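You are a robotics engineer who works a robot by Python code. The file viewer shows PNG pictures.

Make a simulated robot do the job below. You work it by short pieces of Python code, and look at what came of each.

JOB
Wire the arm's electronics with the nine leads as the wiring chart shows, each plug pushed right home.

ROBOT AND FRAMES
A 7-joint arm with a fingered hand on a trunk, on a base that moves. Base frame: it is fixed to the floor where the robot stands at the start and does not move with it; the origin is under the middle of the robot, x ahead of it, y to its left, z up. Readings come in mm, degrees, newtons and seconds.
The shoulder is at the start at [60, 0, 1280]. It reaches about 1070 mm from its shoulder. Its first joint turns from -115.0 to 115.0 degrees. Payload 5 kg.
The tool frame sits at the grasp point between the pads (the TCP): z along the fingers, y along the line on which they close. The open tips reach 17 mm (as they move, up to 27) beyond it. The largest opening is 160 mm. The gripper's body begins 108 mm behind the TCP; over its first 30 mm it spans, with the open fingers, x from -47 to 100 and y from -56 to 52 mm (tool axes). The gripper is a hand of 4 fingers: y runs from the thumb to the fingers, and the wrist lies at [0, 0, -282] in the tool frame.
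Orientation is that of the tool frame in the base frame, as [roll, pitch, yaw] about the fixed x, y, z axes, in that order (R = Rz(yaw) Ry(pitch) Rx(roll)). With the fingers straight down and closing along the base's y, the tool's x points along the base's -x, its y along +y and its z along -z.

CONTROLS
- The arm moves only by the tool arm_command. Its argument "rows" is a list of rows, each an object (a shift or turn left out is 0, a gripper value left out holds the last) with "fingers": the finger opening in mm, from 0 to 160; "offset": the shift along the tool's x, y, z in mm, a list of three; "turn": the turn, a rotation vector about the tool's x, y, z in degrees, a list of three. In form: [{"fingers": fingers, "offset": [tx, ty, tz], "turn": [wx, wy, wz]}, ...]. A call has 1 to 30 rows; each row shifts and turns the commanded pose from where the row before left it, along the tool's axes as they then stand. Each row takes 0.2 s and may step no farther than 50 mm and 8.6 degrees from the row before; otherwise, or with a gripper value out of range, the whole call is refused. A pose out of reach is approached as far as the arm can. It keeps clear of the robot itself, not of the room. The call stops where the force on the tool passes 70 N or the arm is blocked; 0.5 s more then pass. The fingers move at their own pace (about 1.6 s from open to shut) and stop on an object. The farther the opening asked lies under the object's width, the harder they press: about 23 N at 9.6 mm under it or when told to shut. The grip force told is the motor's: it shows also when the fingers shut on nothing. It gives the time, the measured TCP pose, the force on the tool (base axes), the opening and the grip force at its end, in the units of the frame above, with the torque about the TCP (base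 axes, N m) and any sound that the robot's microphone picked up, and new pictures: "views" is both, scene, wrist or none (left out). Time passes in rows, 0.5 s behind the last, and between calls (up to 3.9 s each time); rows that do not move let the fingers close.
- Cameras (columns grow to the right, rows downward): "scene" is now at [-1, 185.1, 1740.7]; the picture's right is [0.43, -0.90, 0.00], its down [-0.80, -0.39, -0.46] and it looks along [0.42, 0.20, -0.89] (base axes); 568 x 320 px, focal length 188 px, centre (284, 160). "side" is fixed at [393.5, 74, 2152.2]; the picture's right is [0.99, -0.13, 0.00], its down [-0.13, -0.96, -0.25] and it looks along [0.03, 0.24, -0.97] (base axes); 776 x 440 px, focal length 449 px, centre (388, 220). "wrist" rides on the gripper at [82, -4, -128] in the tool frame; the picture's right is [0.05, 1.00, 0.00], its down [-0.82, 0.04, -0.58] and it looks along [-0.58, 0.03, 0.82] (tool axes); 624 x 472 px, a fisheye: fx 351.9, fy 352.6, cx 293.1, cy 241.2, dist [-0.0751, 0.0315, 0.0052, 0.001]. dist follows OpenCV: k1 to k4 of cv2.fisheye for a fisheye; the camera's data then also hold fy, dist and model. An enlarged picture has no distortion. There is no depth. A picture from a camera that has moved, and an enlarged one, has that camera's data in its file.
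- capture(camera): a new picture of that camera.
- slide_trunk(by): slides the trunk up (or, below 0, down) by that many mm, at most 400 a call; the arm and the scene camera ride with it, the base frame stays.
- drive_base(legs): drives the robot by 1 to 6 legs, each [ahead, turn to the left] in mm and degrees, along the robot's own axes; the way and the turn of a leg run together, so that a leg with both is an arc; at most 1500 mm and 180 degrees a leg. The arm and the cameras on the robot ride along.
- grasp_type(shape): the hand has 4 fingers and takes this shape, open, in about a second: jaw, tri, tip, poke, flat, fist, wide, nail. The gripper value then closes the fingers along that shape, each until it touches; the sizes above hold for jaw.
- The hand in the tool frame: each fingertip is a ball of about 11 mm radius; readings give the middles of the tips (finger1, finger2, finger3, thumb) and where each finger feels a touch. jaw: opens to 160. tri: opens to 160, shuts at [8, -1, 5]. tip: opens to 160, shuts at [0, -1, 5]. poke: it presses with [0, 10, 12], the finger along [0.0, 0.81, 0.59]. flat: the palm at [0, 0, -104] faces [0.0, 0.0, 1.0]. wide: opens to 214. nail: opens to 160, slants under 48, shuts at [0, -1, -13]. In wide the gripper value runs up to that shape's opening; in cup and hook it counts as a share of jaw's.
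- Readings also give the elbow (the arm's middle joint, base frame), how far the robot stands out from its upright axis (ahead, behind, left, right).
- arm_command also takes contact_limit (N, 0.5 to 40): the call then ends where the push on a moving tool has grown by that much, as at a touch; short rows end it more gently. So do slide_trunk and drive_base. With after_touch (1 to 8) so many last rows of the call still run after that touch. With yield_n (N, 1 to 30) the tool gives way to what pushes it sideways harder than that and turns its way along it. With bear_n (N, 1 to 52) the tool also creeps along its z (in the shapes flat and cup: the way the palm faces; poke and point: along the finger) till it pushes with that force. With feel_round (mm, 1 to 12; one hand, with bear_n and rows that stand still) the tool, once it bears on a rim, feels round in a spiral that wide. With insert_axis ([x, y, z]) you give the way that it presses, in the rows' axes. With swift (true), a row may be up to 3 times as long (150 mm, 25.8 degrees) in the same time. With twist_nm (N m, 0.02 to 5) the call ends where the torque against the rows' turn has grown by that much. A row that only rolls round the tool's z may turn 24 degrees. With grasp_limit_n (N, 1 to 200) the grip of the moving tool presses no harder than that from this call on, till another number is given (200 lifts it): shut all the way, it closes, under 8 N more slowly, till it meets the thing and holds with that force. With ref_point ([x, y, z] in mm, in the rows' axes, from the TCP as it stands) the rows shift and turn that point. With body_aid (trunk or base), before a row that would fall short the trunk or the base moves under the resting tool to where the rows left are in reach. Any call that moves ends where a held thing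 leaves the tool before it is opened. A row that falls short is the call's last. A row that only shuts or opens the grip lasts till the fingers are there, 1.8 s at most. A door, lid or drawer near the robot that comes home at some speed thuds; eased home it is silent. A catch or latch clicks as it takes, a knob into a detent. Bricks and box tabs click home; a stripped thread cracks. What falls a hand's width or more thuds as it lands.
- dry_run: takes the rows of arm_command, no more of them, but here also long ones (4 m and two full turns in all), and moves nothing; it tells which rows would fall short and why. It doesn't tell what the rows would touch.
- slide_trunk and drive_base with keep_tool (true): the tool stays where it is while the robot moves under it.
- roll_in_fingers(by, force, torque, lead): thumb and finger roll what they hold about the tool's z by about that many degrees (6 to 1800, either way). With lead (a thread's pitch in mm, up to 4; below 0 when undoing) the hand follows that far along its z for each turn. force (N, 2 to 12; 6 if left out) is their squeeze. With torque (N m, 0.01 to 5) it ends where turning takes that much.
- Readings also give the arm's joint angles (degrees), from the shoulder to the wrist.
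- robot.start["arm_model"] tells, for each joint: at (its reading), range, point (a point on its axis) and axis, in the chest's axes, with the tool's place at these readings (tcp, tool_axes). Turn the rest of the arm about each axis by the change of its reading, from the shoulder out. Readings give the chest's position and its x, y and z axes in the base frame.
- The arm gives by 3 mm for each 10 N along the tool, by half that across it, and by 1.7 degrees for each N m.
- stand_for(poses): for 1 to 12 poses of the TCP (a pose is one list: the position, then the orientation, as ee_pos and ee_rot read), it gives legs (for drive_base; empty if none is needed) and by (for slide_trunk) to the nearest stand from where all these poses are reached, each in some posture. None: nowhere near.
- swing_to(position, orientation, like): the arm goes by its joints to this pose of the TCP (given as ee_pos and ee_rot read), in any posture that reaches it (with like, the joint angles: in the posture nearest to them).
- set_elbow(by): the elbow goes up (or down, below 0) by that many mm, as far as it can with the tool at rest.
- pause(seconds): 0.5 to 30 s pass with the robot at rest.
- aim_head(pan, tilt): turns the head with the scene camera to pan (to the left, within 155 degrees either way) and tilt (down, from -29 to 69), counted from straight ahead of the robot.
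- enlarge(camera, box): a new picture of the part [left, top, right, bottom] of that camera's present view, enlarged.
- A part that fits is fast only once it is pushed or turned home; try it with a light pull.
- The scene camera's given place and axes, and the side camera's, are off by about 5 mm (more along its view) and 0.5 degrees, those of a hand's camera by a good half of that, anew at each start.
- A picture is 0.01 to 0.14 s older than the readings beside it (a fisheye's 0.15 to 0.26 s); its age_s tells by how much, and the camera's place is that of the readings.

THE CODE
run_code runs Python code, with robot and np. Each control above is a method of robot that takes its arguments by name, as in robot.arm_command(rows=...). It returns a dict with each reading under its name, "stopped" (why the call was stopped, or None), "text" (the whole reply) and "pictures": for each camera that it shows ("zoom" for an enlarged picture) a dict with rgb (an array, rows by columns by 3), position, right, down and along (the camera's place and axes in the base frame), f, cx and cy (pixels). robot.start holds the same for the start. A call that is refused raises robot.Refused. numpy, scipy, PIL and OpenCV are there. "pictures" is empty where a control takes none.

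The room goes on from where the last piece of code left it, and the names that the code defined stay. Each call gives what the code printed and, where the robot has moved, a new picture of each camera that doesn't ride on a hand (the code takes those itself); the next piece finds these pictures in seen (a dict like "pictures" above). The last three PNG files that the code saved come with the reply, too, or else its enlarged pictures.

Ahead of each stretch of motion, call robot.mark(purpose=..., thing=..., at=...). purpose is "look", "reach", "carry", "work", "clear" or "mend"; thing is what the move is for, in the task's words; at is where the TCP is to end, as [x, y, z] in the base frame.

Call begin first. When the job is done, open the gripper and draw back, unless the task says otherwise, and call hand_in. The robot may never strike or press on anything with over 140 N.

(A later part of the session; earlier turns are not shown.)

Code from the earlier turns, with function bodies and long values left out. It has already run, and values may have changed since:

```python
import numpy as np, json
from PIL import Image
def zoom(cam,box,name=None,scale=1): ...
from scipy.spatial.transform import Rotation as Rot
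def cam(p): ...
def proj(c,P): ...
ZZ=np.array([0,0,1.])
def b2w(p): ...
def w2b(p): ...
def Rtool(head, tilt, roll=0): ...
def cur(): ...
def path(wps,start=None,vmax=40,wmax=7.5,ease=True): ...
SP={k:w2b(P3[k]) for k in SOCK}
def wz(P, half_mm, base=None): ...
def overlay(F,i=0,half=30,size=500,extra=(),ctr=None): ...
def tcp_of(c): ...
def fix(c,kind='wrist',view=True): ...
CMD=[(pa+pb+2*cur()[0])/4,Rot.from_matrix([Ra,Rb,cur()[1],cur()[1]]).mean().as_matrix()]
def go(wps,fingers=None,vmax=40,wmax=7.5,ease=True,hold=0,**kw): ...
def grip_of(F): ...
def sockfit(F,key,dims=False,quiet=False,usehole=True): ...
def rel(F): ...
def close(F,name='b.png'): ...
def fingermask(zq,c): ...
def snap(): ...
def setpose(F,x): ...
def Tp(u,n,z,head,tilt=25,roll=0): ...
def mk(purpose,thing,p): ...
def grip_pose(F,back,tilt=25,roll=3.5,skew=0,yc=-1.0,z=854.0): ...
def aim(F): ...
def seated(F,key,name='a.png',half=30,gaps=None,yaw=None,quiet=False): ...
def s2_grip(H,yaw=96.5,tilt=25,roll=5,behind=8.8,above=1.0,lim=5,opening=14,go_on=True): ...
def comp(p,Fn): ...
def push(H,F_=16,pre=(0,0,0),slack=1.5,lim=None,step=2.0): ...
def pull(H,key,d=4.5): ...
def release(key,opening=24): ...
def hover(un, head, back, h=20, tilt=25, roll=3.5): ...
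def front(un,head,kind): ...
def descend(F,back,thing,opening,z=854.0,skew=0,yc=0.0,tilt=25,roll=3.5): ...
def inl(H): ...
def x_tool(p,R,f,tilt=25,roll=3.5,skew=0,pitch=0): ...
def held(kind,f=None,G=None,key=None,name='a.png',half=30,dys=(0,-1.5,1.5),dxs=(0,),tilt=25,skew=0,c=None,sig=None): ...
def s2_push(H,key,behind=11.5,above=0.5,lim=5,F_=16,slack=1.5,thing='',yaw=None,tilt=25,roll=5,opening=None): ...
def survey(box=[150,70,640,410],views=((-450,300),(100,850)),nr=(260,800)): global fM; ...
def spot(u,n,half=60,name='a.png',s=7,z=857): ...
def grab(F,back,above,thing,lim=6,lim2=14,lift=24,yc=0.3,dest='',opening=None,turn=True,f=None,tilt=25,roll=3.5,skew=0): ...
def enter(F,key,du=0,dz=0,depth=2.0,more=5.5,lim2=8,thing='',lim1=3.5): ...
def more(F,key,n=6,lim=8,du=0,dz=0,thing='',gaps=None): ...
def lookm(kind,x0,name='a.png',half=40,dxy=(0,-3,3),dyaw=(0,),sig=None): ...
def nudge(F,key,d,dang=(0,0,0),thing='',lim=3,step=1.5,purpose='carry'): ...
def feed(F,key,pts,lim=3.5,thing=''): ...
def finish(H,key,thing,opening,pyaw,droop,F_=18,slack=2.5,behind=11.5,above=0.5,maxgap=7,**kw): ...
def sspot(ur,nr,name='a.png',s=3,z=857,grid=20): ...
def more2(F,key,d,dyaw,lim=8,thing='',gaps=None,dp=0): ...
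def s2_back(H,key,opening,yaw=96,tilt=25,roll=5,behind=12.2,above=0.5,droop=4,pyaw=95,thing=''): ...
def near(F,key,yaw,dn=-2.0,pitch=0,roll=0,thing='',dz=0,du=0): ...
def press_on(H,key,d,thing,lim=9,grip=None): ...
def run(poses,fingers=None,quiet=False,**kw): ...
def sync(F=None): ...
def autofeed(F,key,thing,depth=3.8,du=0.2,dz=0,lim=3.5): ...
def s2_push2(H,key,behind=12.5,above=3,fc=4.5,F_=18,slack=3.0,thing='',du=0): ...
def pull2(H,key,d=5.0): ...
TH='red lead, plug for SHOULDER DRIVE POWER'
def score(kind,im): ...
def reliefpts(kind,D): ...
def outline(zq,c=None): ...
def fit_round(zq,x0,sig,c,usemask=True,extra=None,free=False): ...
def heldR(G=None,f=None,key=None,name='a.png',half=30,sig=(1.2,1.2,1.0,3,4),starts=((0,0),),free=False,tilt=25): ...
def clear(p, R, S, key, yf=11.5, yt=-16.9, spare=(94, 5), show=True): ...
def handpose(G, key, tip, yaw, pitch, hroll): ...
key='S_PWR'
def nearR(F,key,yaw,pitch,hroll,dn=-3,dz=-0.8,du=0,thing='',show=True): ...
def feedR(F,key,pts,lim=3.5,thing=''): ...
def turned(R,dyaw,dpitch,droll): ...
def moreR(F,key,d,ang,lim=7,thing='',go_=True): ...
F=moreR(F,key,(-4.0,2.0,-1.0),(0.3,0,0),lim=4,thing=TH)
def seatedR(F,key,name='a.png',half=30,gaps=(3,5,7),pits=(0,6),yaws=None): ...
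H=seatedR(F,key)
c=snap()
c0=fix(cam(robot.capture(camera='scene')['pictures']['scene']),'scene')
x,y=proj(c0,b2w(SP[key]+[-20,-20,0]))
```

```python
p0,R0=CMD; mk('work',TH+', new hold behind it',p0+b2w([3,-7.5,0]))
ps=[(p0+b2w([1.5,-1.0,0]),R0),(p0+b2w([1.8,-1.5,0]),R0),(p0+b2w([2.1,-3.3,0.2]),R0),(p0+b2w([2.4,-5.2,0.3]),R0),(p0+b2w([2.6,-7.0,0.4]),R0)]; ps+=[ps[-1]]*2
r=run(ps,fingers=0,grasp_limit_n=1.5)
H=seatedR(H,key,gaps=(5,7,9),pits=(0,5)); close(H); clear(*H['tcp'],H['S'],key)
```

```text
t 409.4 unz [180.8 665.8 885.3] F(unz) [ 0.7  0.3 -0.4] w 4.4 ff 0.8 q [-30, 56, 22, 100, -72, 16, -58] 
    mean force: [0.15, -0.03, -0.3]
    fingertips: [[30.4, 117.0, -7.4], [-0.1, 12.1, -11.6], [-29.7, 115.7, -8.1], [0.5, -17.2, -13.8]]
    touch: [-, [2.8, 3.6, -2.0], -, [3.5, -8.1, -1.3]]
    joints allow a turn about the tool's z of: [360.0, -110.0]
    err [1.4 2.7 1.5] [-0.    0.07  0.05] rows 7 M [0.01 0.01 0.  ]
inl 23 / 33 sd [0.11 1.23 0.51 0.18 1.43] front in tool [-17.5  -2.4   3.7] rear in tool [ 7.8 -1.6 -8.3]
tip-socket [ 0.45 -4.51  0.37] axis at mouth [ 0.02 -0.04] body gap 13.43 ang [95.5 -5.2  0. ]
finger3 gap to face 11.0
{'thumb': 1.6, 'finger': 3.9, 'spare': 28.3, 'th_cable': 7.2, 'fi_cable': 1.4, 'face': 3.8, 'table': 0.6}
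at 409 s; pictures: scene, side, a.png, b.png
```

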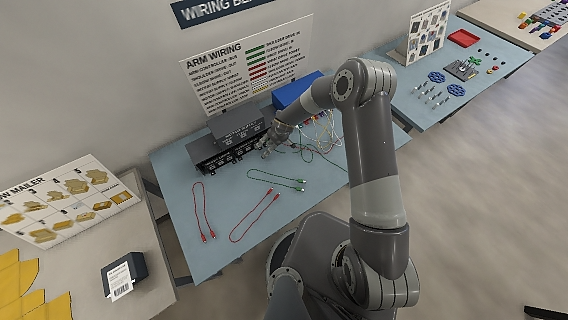

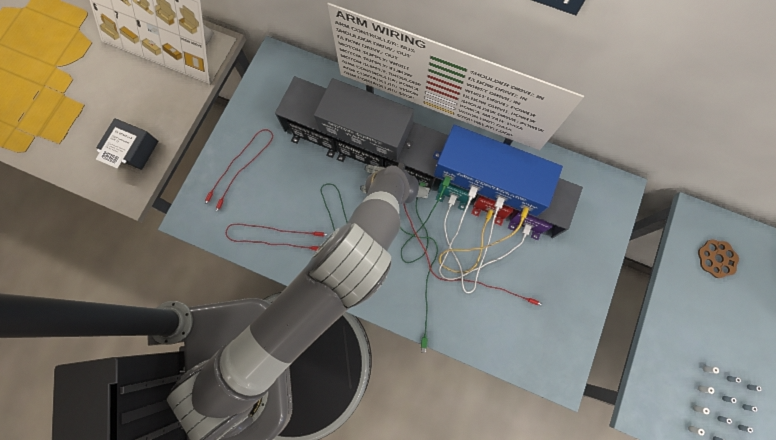

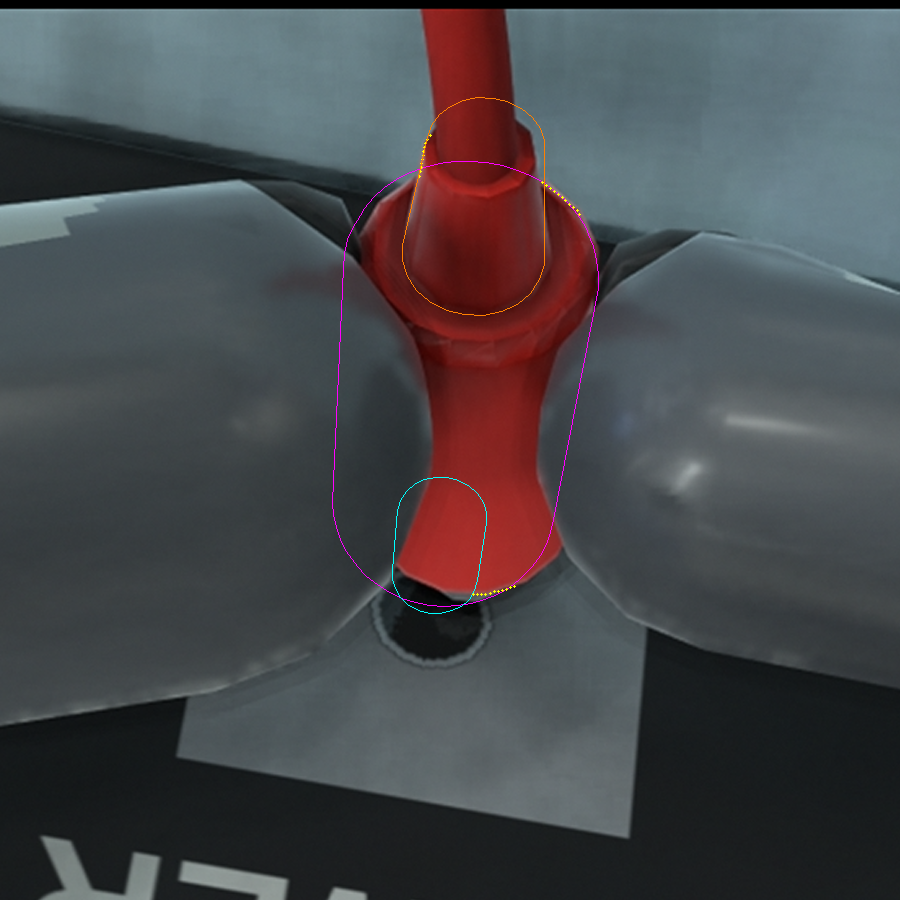

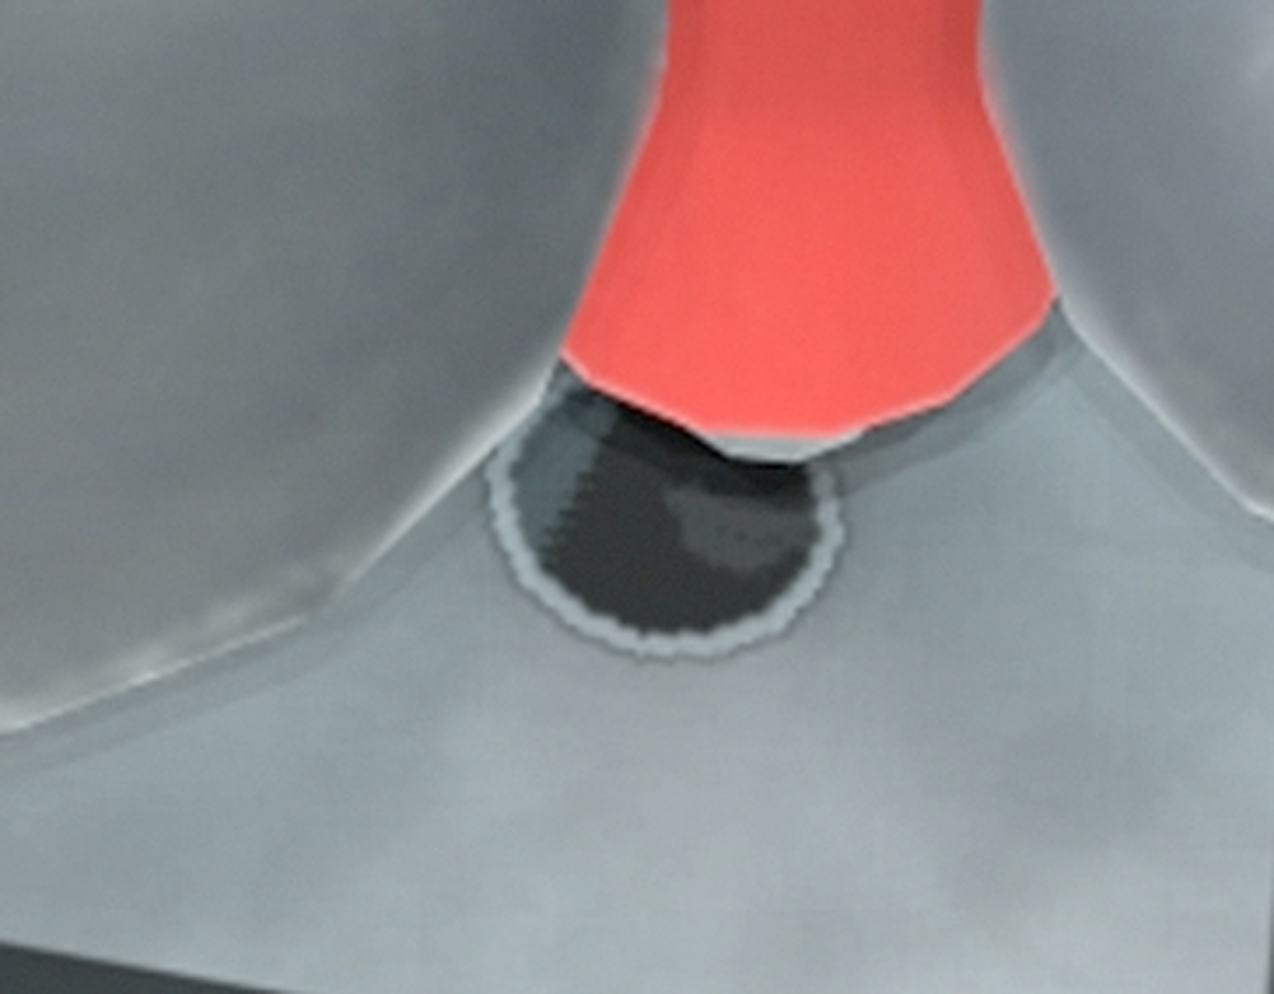

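```python
mk('mend',TH,CMD[0])
r=run([tuple(CMD)]*2,fingers=0,grasp_limit_n=15)
F=heldR(f=(-19.5,-1,5.2),key=key,starts=((0,0),(0,3),(0,-3),(-1,0),(1,0)),sig=(1.5,1.5,1.2,3,4)); close(F); clear(*F['tcp'],F['S'],key)
```

```text
t 410.3 unz [180.9 665.9 885.2] F(unz) [ 0.3 -0.5 -0.3] w 2.4 ff 14.9 q [-30, 56, 22, 100, -72, 16, -58] 
    mean force: [0.06, -0.03, -0.2]
    fingertips: [[29.9, 104.6, -0.5], [0.0, 10.4, -11.5], [-29.8, 103.0, -0.3], [0.5, -17.2, -13.8]]
    touch: [-, [1.7, 4.2, -2.3], -, [2.2, -9.3, -0.7]]
    joints allow a turn about the tool's z of: [360.0, -110.0]
    err [1.4 2.9 1.4] [-0.    0.07  0.05] rows 2 M [-0.01  0.   -0.01]
inl 44 / 50 x [178.6 685.  885.6  99.8  -9.6   0. ] sd [0.26 1.14 0.68 0.42 0.76] front in tool [-17.6  -0.1   6.6] axis in tool [-0.87   0.051  0.49 ] back 18.5 above 3.0 
socket S_PWR [179.47 697.65 887.17   6.4    6.4 ] d [ 0.35 -0.31  0.57] n 50 med 0.38
tip-socket [-2.39 -3.95 -3.03] axis at mouth [-3.07 -3.72] body gap 12.70 ang [99.8 -9.6  0. ]
finger3 gap to face 6.5
sight error u,z [-2.69 -5.66] tip n -3.9
{'thumb': 1.7, 'finger': 4.0, 'spare': 28.3, 'th_cable': 7.3, 'fi_cable': 1.5, 'face': 3.8, 'table': 0.7}
at 410 s; pictures: scene, side, a.png, b.png
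```

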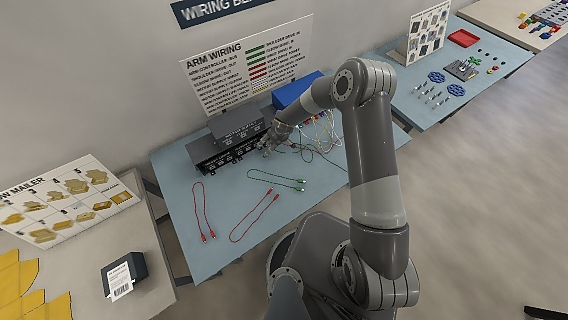

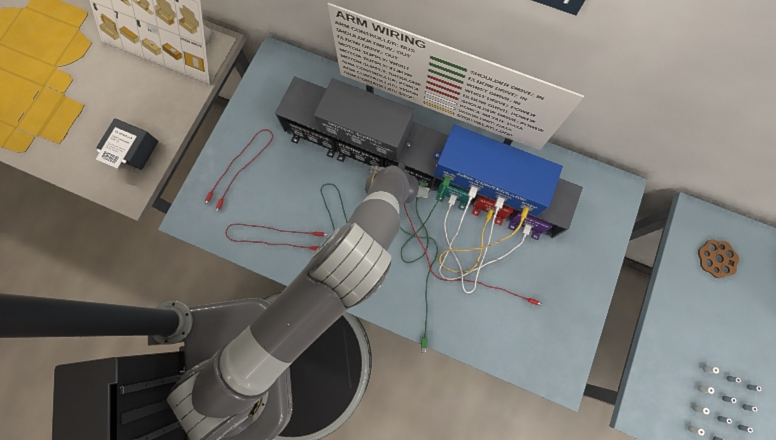

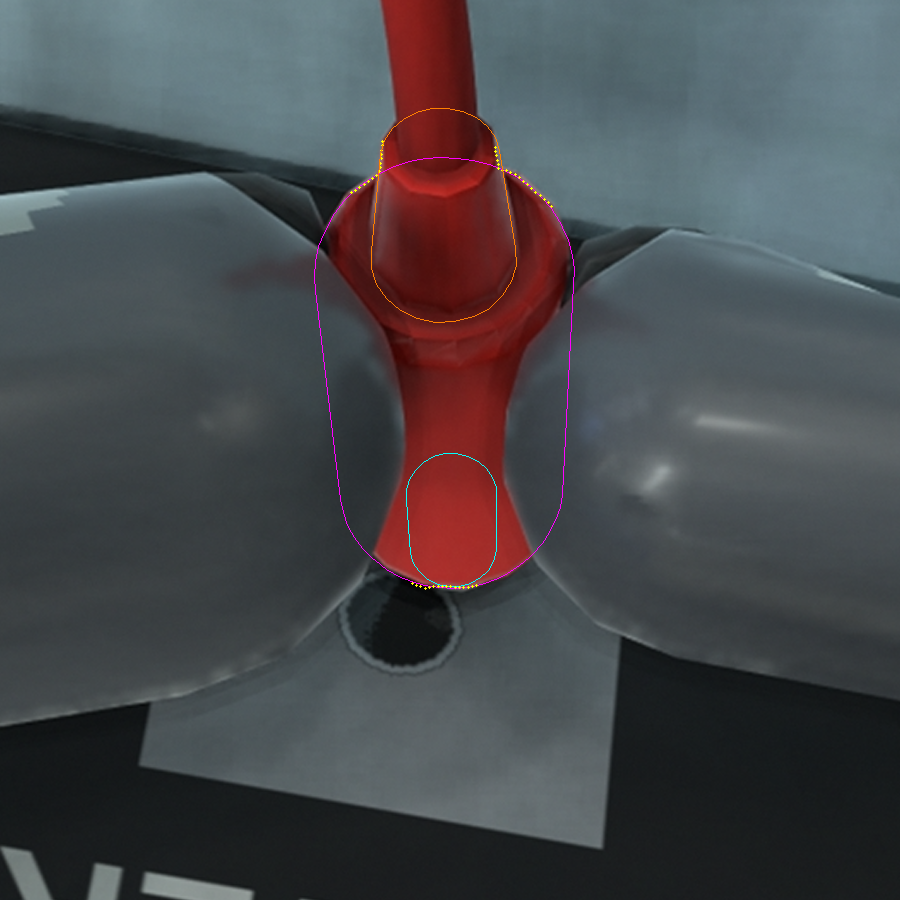

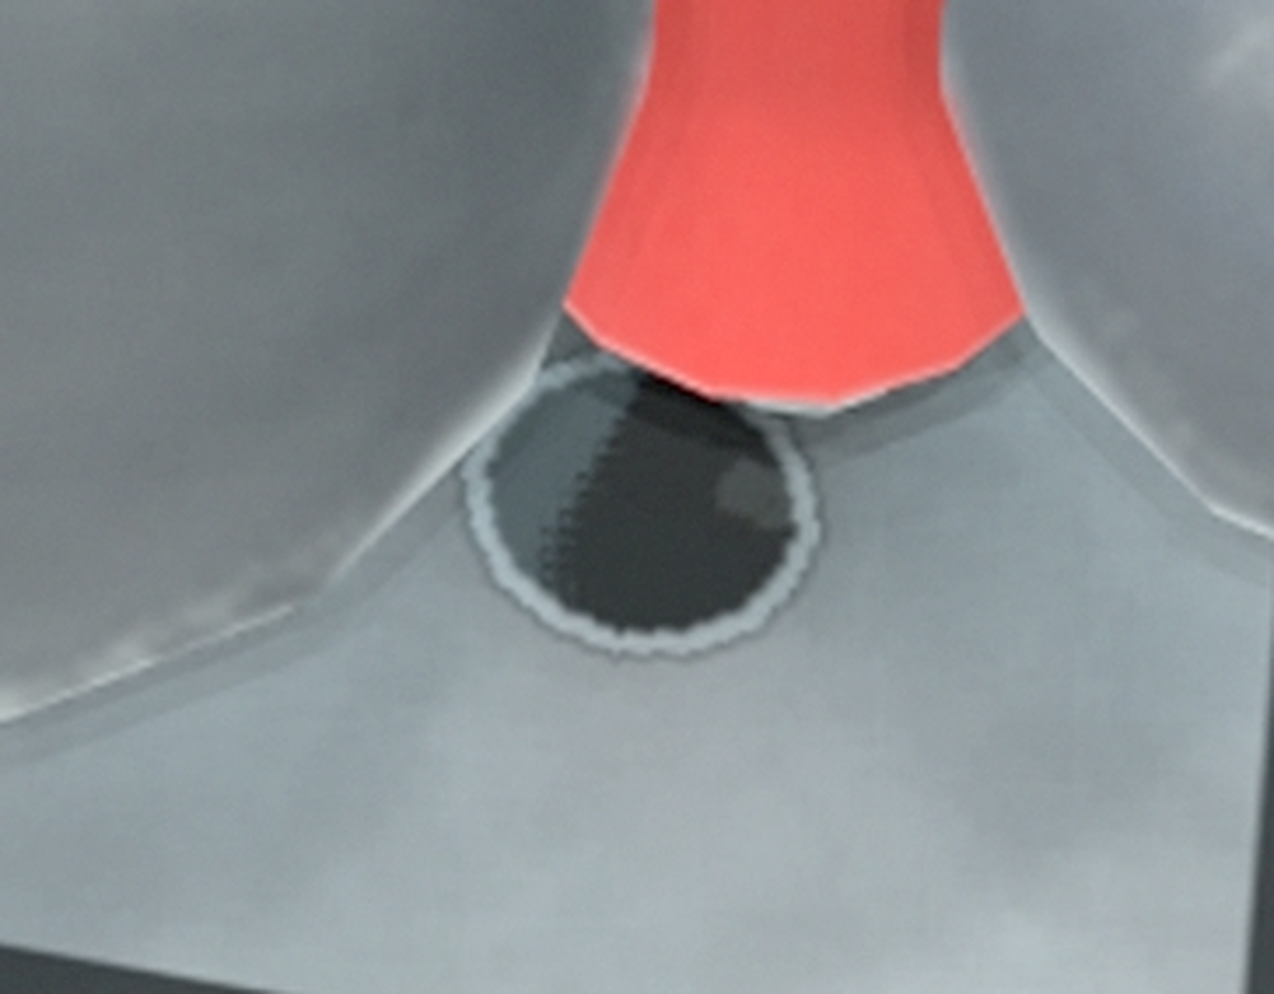

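```python
sync(F)
tgt=Tp(183,622,856.6,93,25,3.5); mk('mend',TH+', set down to grip anew',tgt[0])
w=[Tp(182,640,885,95,23,-1),Tp(183,624,868,93,25,3.5),tgt]
r=go(w,fingers=0,vmax=8,wmax=3,hold=1,contact_limit=3)
p0,R0=CMD; a=b2w([np.cos(np.radians(95)),np.sin(np.radians(95)),0])
ps=[(p0,R0),(p0-a*3,R0),(p0-a*7-ZZ*.5,R0),(p0-a*9.5-ZZ*1.0,R0)]; ps+=[ps[-1]]
r=run(ps,fingers=18,grasp_limit_n=200)
p=w2b(cur()[0]); F=lookm('R',[p[0]-1.5,p[1]+28,857.5,95,0,0],dyaw=(0,-8,8))
```

```text
t 413.1 unz [184.2 623.2 868.9] F(unz) [0.6 0.6 2.3] w 2.5 ff 14.4 q [-35, 53, 7, 108, -66, -9, -41] STOP:stopped in row 8: the force on the tool changed by as much as was asked; the commanded pose now lies on the row's line, as far along as the tool got
    fingertips: [[29.8, 97.5, 4.6], [0.0, 10.4, -11.5], [-30.3, 94.3, 4.2], [0.5, -17.2, -13.8]]
    touch: [[33.5, 96.9, 12.4], [1.8, 3.6, -2.4], -, [2.3, -9.2, -0.5]]
    joints allow a turn about the tool's z of: [360.0, -210.0]
    stopped in row 8: the force on the tool changed by as much as was asked; the commanded pose now lies on the row's line, as far along as the tool got
    err [ 1.2  1.2 12.3] [ 0.05 -0.05  0.23] rows 10 M [-0.09  0.2   0.05]
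t 414.9 unz [184.8 613.3 870. ] F(unz) [-0.5 -0.4  0.3] w 18.1 ff 0.0 q [-36, 52, 5, 110, -63, -11, -43] 
    fingertips: [[29.9, 122.8, -13.5], [0.3, 20.3, -11.7], [-30.9, 124.8, -15.0], [-0.3, -22.1, -14.5]]
    joints allow a turn about the tool's z of: [360.0, -210.0]
    err [-0.3 -0.5  2.1] [0.  0.  0.1] rows 5 M [ 0.06 -0.    0.  ]
inl 129 x [172.5 635.6 856.7 129.6  -8.3   0. ] tcp [185.  613.8 871. ] back 26.6 y at grip -2.8
at 415 s; pictures: scene, side, a.png
```

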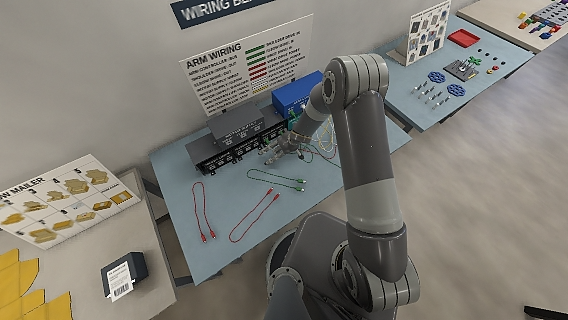

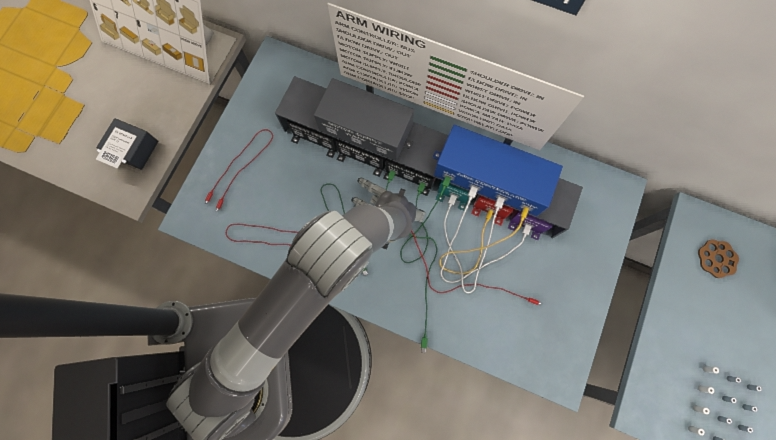

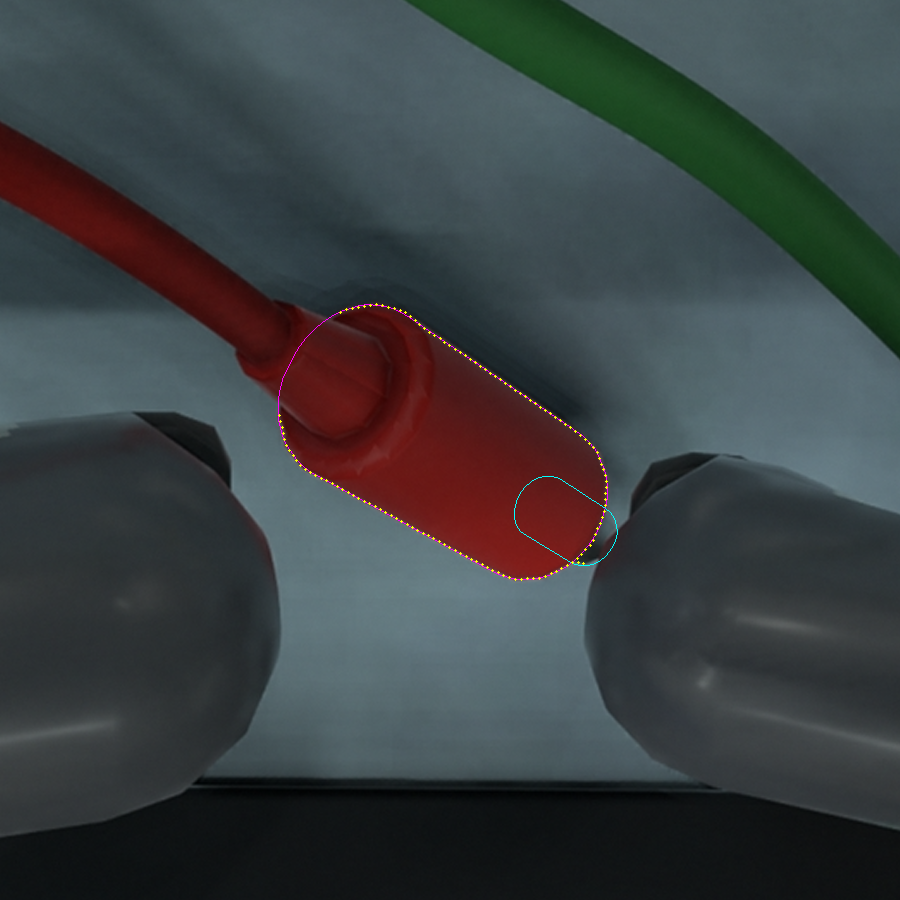

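```python
c=snap(); Image.fromarray(c['rgb']).resize((1248,944),Image.LANCZOS).save('a.png')
survey(views=((50,700),),nr=(240,760))
zc=sspot((60,380),(440,720),'c.png',3)
```

```text
at 415 s; pictures: a.png, b.png, c.png
```

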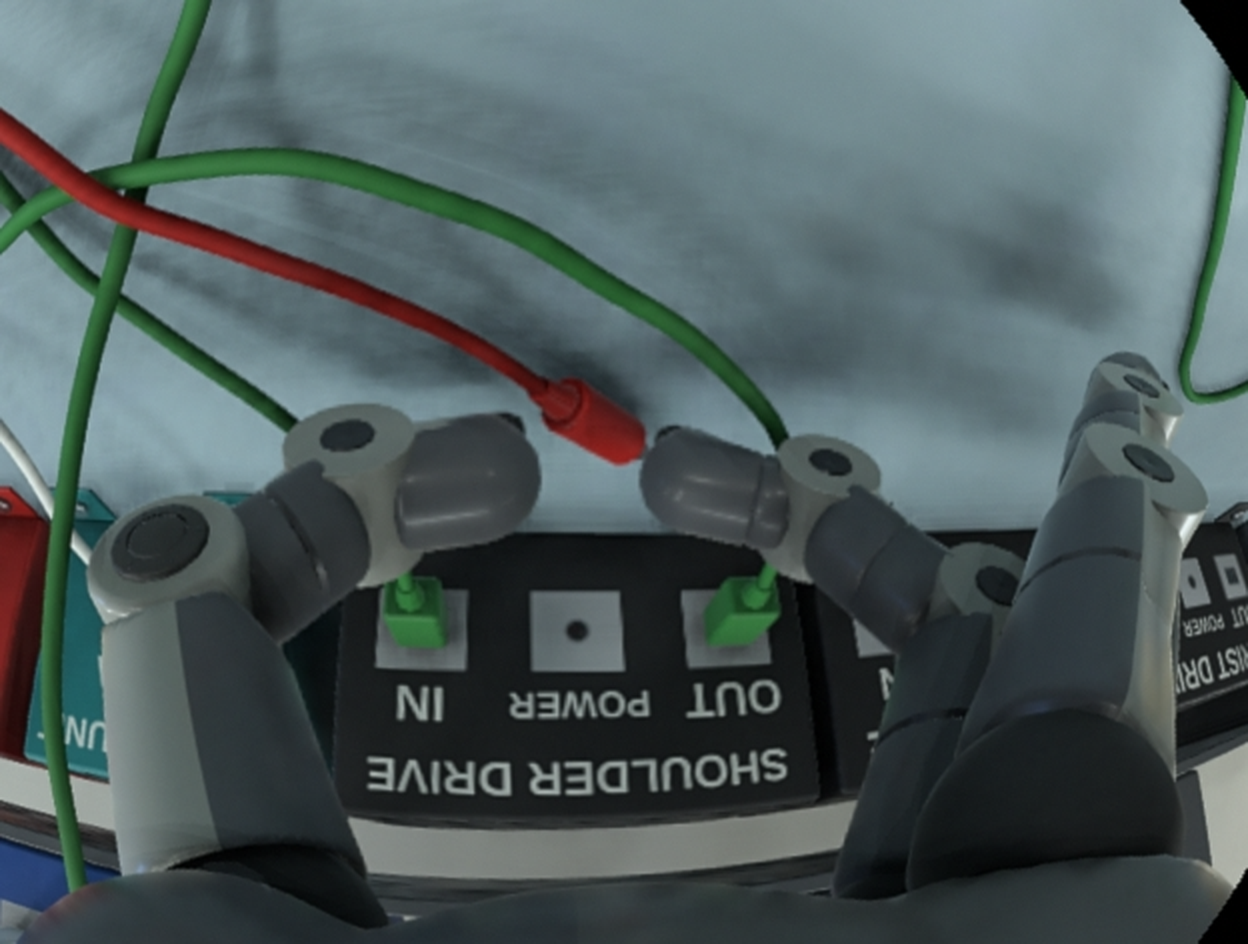

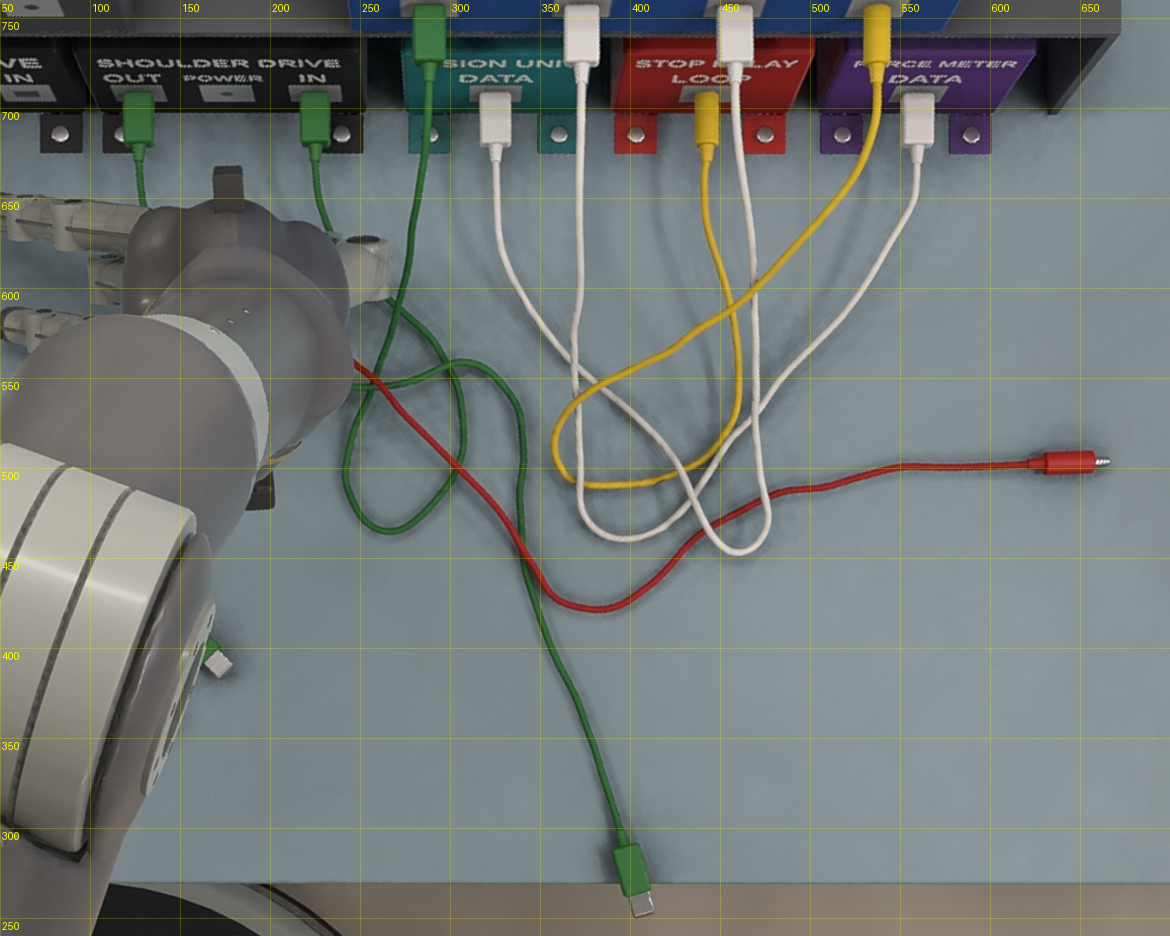

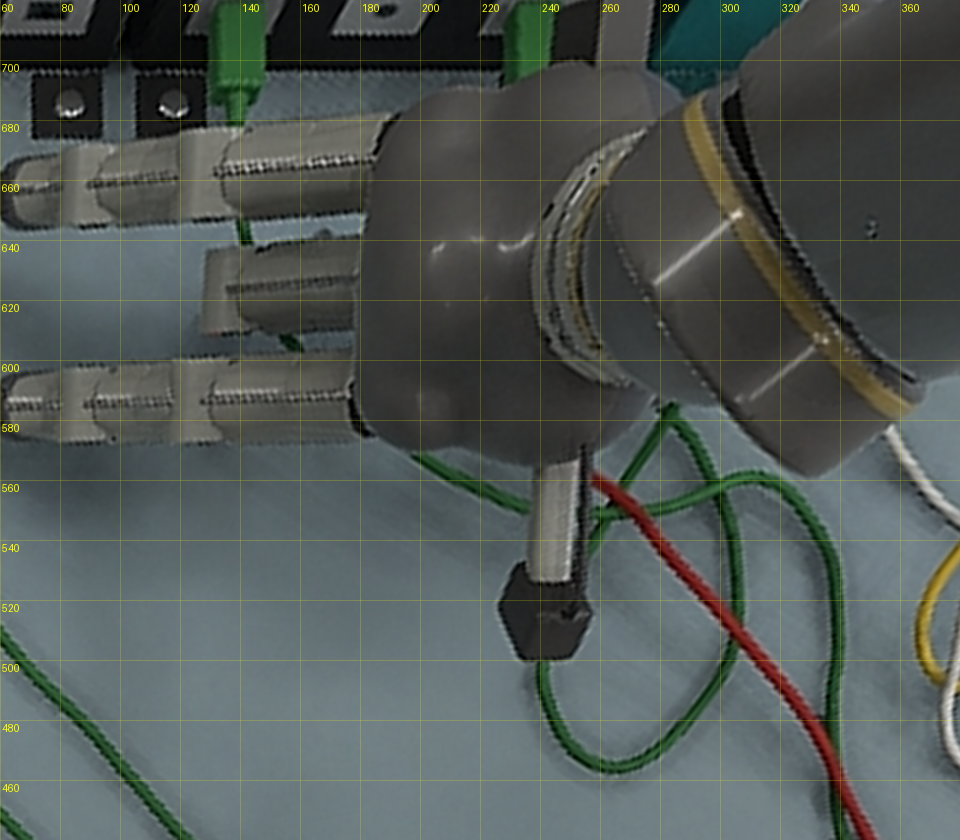

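```python
t,Rg=grip_pose(F,28,22,3.5,1,0.0,858.0); mk('mend',TH+', new grip',t)
ps=path([(t+ZZ*12,Rtool(118,23,3.5)),(t+ZZ*8,Rg),(t,Rg)],tuple(CMD),5,6,False); ps+=[ps[-1]]
r=run(ps,fingers=21,contact_limit=4)
F=lookm('R',F['x'],sig=(3,3,.5,5,3,.01),dxy=(0,-2,2))
p,R=F['tcp']; print('axis above tcp at the grip',((F['P']-F['R'][:,0]*26)-p)[2].round(1),'rear in tool',(R.T@(F['P']-F['R'][:,0]*28-p)).round(1),'axis',(R.T@F['R'][:,0]).round(3))
```

```text
t 417.1 unz [189.1 614.8 860.5] F(unz) [ 0.5 -0.6  2.7] w 20.6 ff 0.1 q [-38, 58, -3, 96, -117, -34, -12] 
    fingertips: [[29.9, 122.8, -13.5], [0.5, 21.8, -11.7], [-30.9, 124.8, -15.0], [0.7, -22.8, -13.2]]
    joints allow a turn about the tool's z of: [190.0, -190.0]
    err [-1.   0.7  5.1] [ 0.39  0.23 -0.14] rows 9 M [ 0.11 -0.09 -0.08]
inl 100 x [172.  635.7 855.1 129.8  -8.3   0. ] tcp [190.  615.1 858.6] back 27.6 y at grip 0.6
axis above tcp at the grip 0.3 rear in tool [ 0.1  0.7 -0.6] axis [-0.861 -0.023  0.507]
at 417 s; pictures: scene, side, a.png
```

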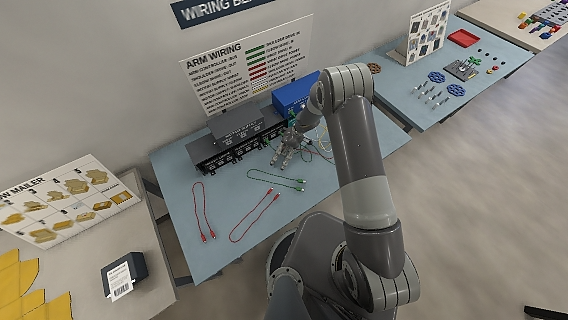

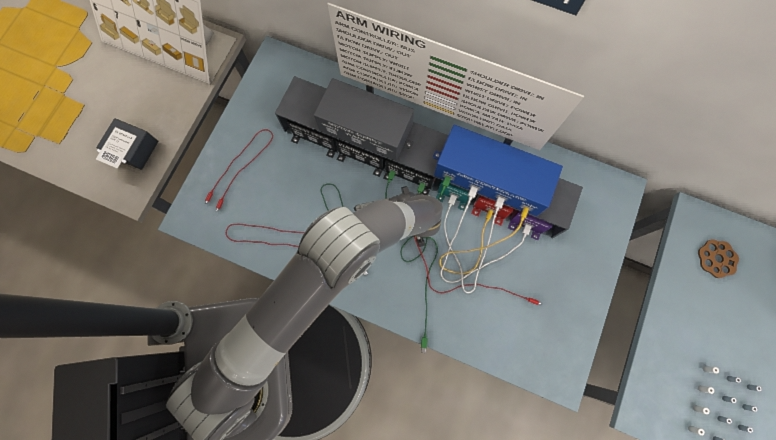

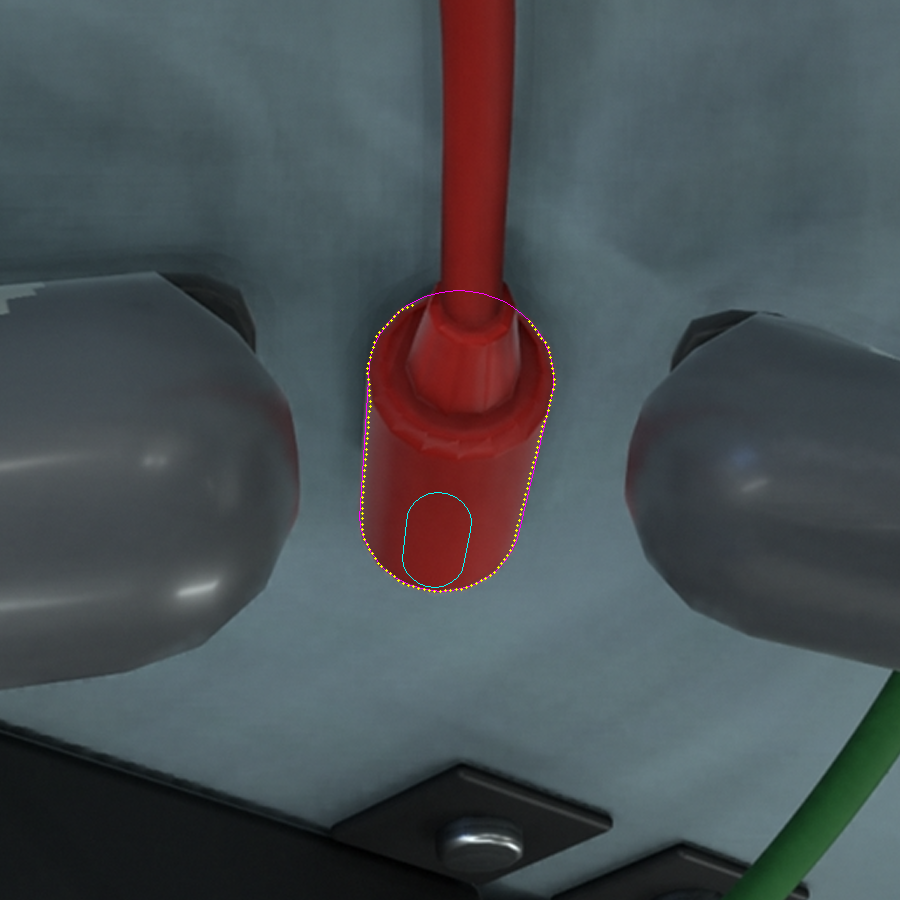

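```python
p0,R0=CMD; a=F['R'][:,0].copy(); a[2]=0; l=np.cross(ZZ,a)
q=(p0-ZZ*3.4-a*0.3+l*0.8,Rtool(130.8,20,3.5)); mk('mend',TH+', new grip',q[0])
r=run([q,q],fingers=18,contact_limit=5); q=tuple(CMD)
r=run([q],fingers=0,grasp_limit_n=8,quiet=True); r=run([q],fingers=0,quiet=True); print('shut',r['gripper_width'],r['finger_force'],r['fingertips'],r.get('touch'))
mk('carry',TH,CMD[0]+b2w([-3,0,34]))
ps=path([(CMD[0]+b2w([0,-1,14]),CMD[1]),(CMD[0]+b2w([-3,0,34]),Rtool(116,23,2))],tuple(CMD),6,4,False); ps+=[ps[-1]]*2
r=run(ps,fingers=0,grasp_limit_n=15)
F=heldR(f=(-26.5,0,9.5),tilt=27,starts=((0,0),(0,3),(0,-3),(-1,0),(1,0)),sig=(1.5,1.5,1.2,3,4))
```

```text
t 418.0 unz [189.3 613.2 856.6] F(unz) [ 1.1 -1.1  3.5] w 18.1 ff 0.0 q [-41, 58, -5, 95, -119, -35, -9] 
    fingertips: [[30.2, 122.2, -11.9], [0.8, 19.3, -12.4], [-30.1, 121.1, -10.4], [0.6, -22.2, -14.8]]
    joints allow a turn about the tool's z of: [180.0, -190.0]
    err [-0.5 -0.2  4.6] [ 0.18 -0.   -0.15] rows 2 M [ 0.12 -0.09 -0.1 ]
shut 2.8 8.1 [[29.7, 111.6, -4.0], [-0.2, 12.1, -11.1], [-29.7, 100.3, 2.0], [-0.4, -17.5, -12.4]] [[32.7, 111.2, 4.9], [-6.1, 5.0, -1.3], None, [-5.0, -7.7, -1.1]]
t 422.4 unz [183.7 614.7 888.6] F(unz) [-0.4 -0.1 -0.5] w 2.3 ff 15.3 q [-39, 52, -1, 104, -110, -24, -10] 
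    mean force: [-0.08, 0.12, 0.28]
    fingertips: [[29.9, 103.2, 0.5], [-0.2, 12.1, -11.1], [-29.5, 95.4, 4.1], [0.2, -15.7, -13.1]]
    touch: [-, [-5.7, 5.4, -2.2], -, [-4.7, -8.0, -0.5]]
    joints allow a turn about the tool's z of: [180.0, -200.0]
    err [-3.   1.3  2.6] [-0.26  0.11 -0.14] rows 9 M [ 0.01 -0.01 -0.01]
inl 69 / 77 x [173.3 641.1 889.8 117.4  -2.2   0. ] sd [0.59 1.06 0.57 0.14 0.81] front in tool [-27.8  -0.5   8.6] axis in tool [-0.907  0.025  0.421] back 28.8 above 3.9
at 422 s; pictures: scene, side, a.png
```

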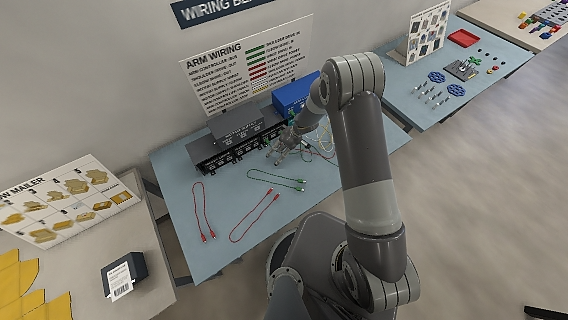

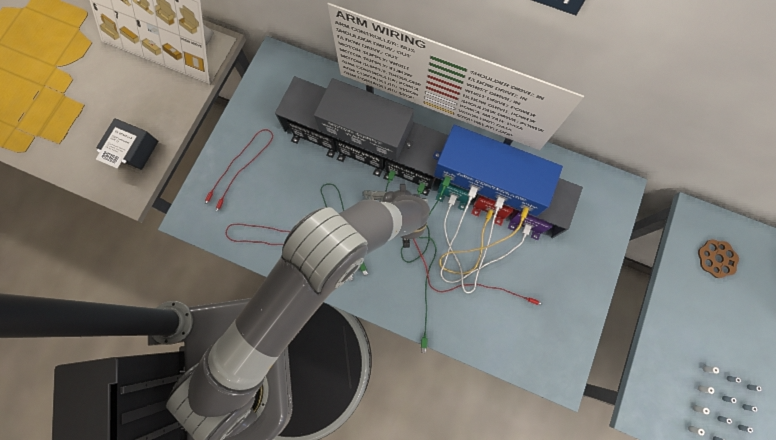

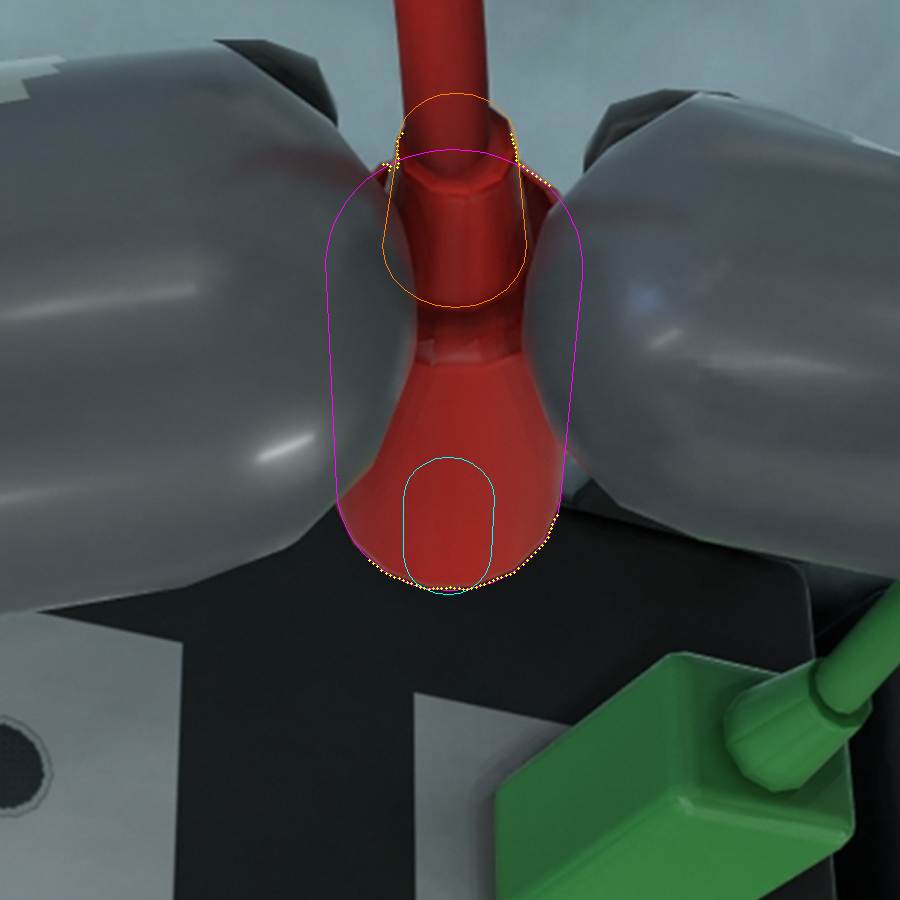

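```python
G=grip_of(F)
for yaw,pit,hr in((95.5,0,-2),(96,-1,-3),(96.5,-1,-3)):
    t,R,r_=handpose(G,key,[0,5,0],yaw,pit,hr); print(yaw,pit,hr,end=' '); clear(t,R,SP[key],key,yf=11.5,yt=-16)
sync(F)
t,Rt,rr=handpose(G,key,[1.5,-9,4.5],95.5,-0.5,-2.5); mk('carry',TH,t)
r=go([(t+b2w([1,-14,2]),Rt),(t,Rt)],fingers=0,vmax=10,wmax=5,hold=2)
F=heldR(G=G,key=key,starts=((0,0),(-1,0),(1,0),(0,3),(0,-3))); close(F)
```

```text
95.5 0 -2 {'thumb': 0.4, 'finger': 4.2, 'spare': 26.1, 'th_cable': 1.9, 'fi_cable': 1.7, 'face': -0.3, 'table': 1.0}
96 -1 -3 {'thumb': 0.8, 'finger': 4.5, 'spare': 25.9, 'th_cable': 3.2, 'fi_cable': 2.0, 'face': 0.6, 'table': 0.4}
96.5 -1 -3 {'thumb': 0.5, 'finger': 4.9, 'spare': 25.7, 'th_cable': 3.0, 'fi_cable': 2.3, 'face': 1.4, 'table': 0.4}
t 424.5 unz [184.2 650.1 886.8] F(unz) [-0.5  0.1 -0.2] w 2.2 ff 15.0 q [-27, 54, 22, 105, -101, 10, -23] 
    mean force: [0.11, -0.12, 0.03]
    fingertips: [[29.9, 103.2, 0.5], [-0.2, 12.1, -11.1], [-29.1, 95.6, 4.9], [0.2, -15.7, -13.1]]
    touch: [-, [-6.2, 4.7, -2.2], -, [-5.6, -8.0, -0.9]]
    joints allow a turn about the tool's z of: [250.0, -220.0]
    err [ 1.  -1.1 -0.7] [-0.08  0.4  -0.14] rows 10 M [-0.03  0.04  0.02]
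inl 51 / 51 x [181.9 679.6 891.4  95.4  -0.1   0. ] sd [0.11 1.03 0.5  0.5  3.55] front in tool [-27.7  -0.7   8.7] axis in tool [-0.909  0.024  0.415] back 28.8 above 3.7 
socket S_PWR [178.79 697.38 886.86   6.4    6.4 ] d [-0.33 -0.58  0.26] n 52 med 0.25
tip-socket [ 2.28 -8.85  4.51] axis at mouth [1.44 4.49] body gap 17.81 ang [95.4 -0.1  0. ]
finger3 gap to face 13.9
sight error u,z [ 1.57 -0.06] tip n -8.8
at 425 s; pictures: scene, side, a.png, b.png
```

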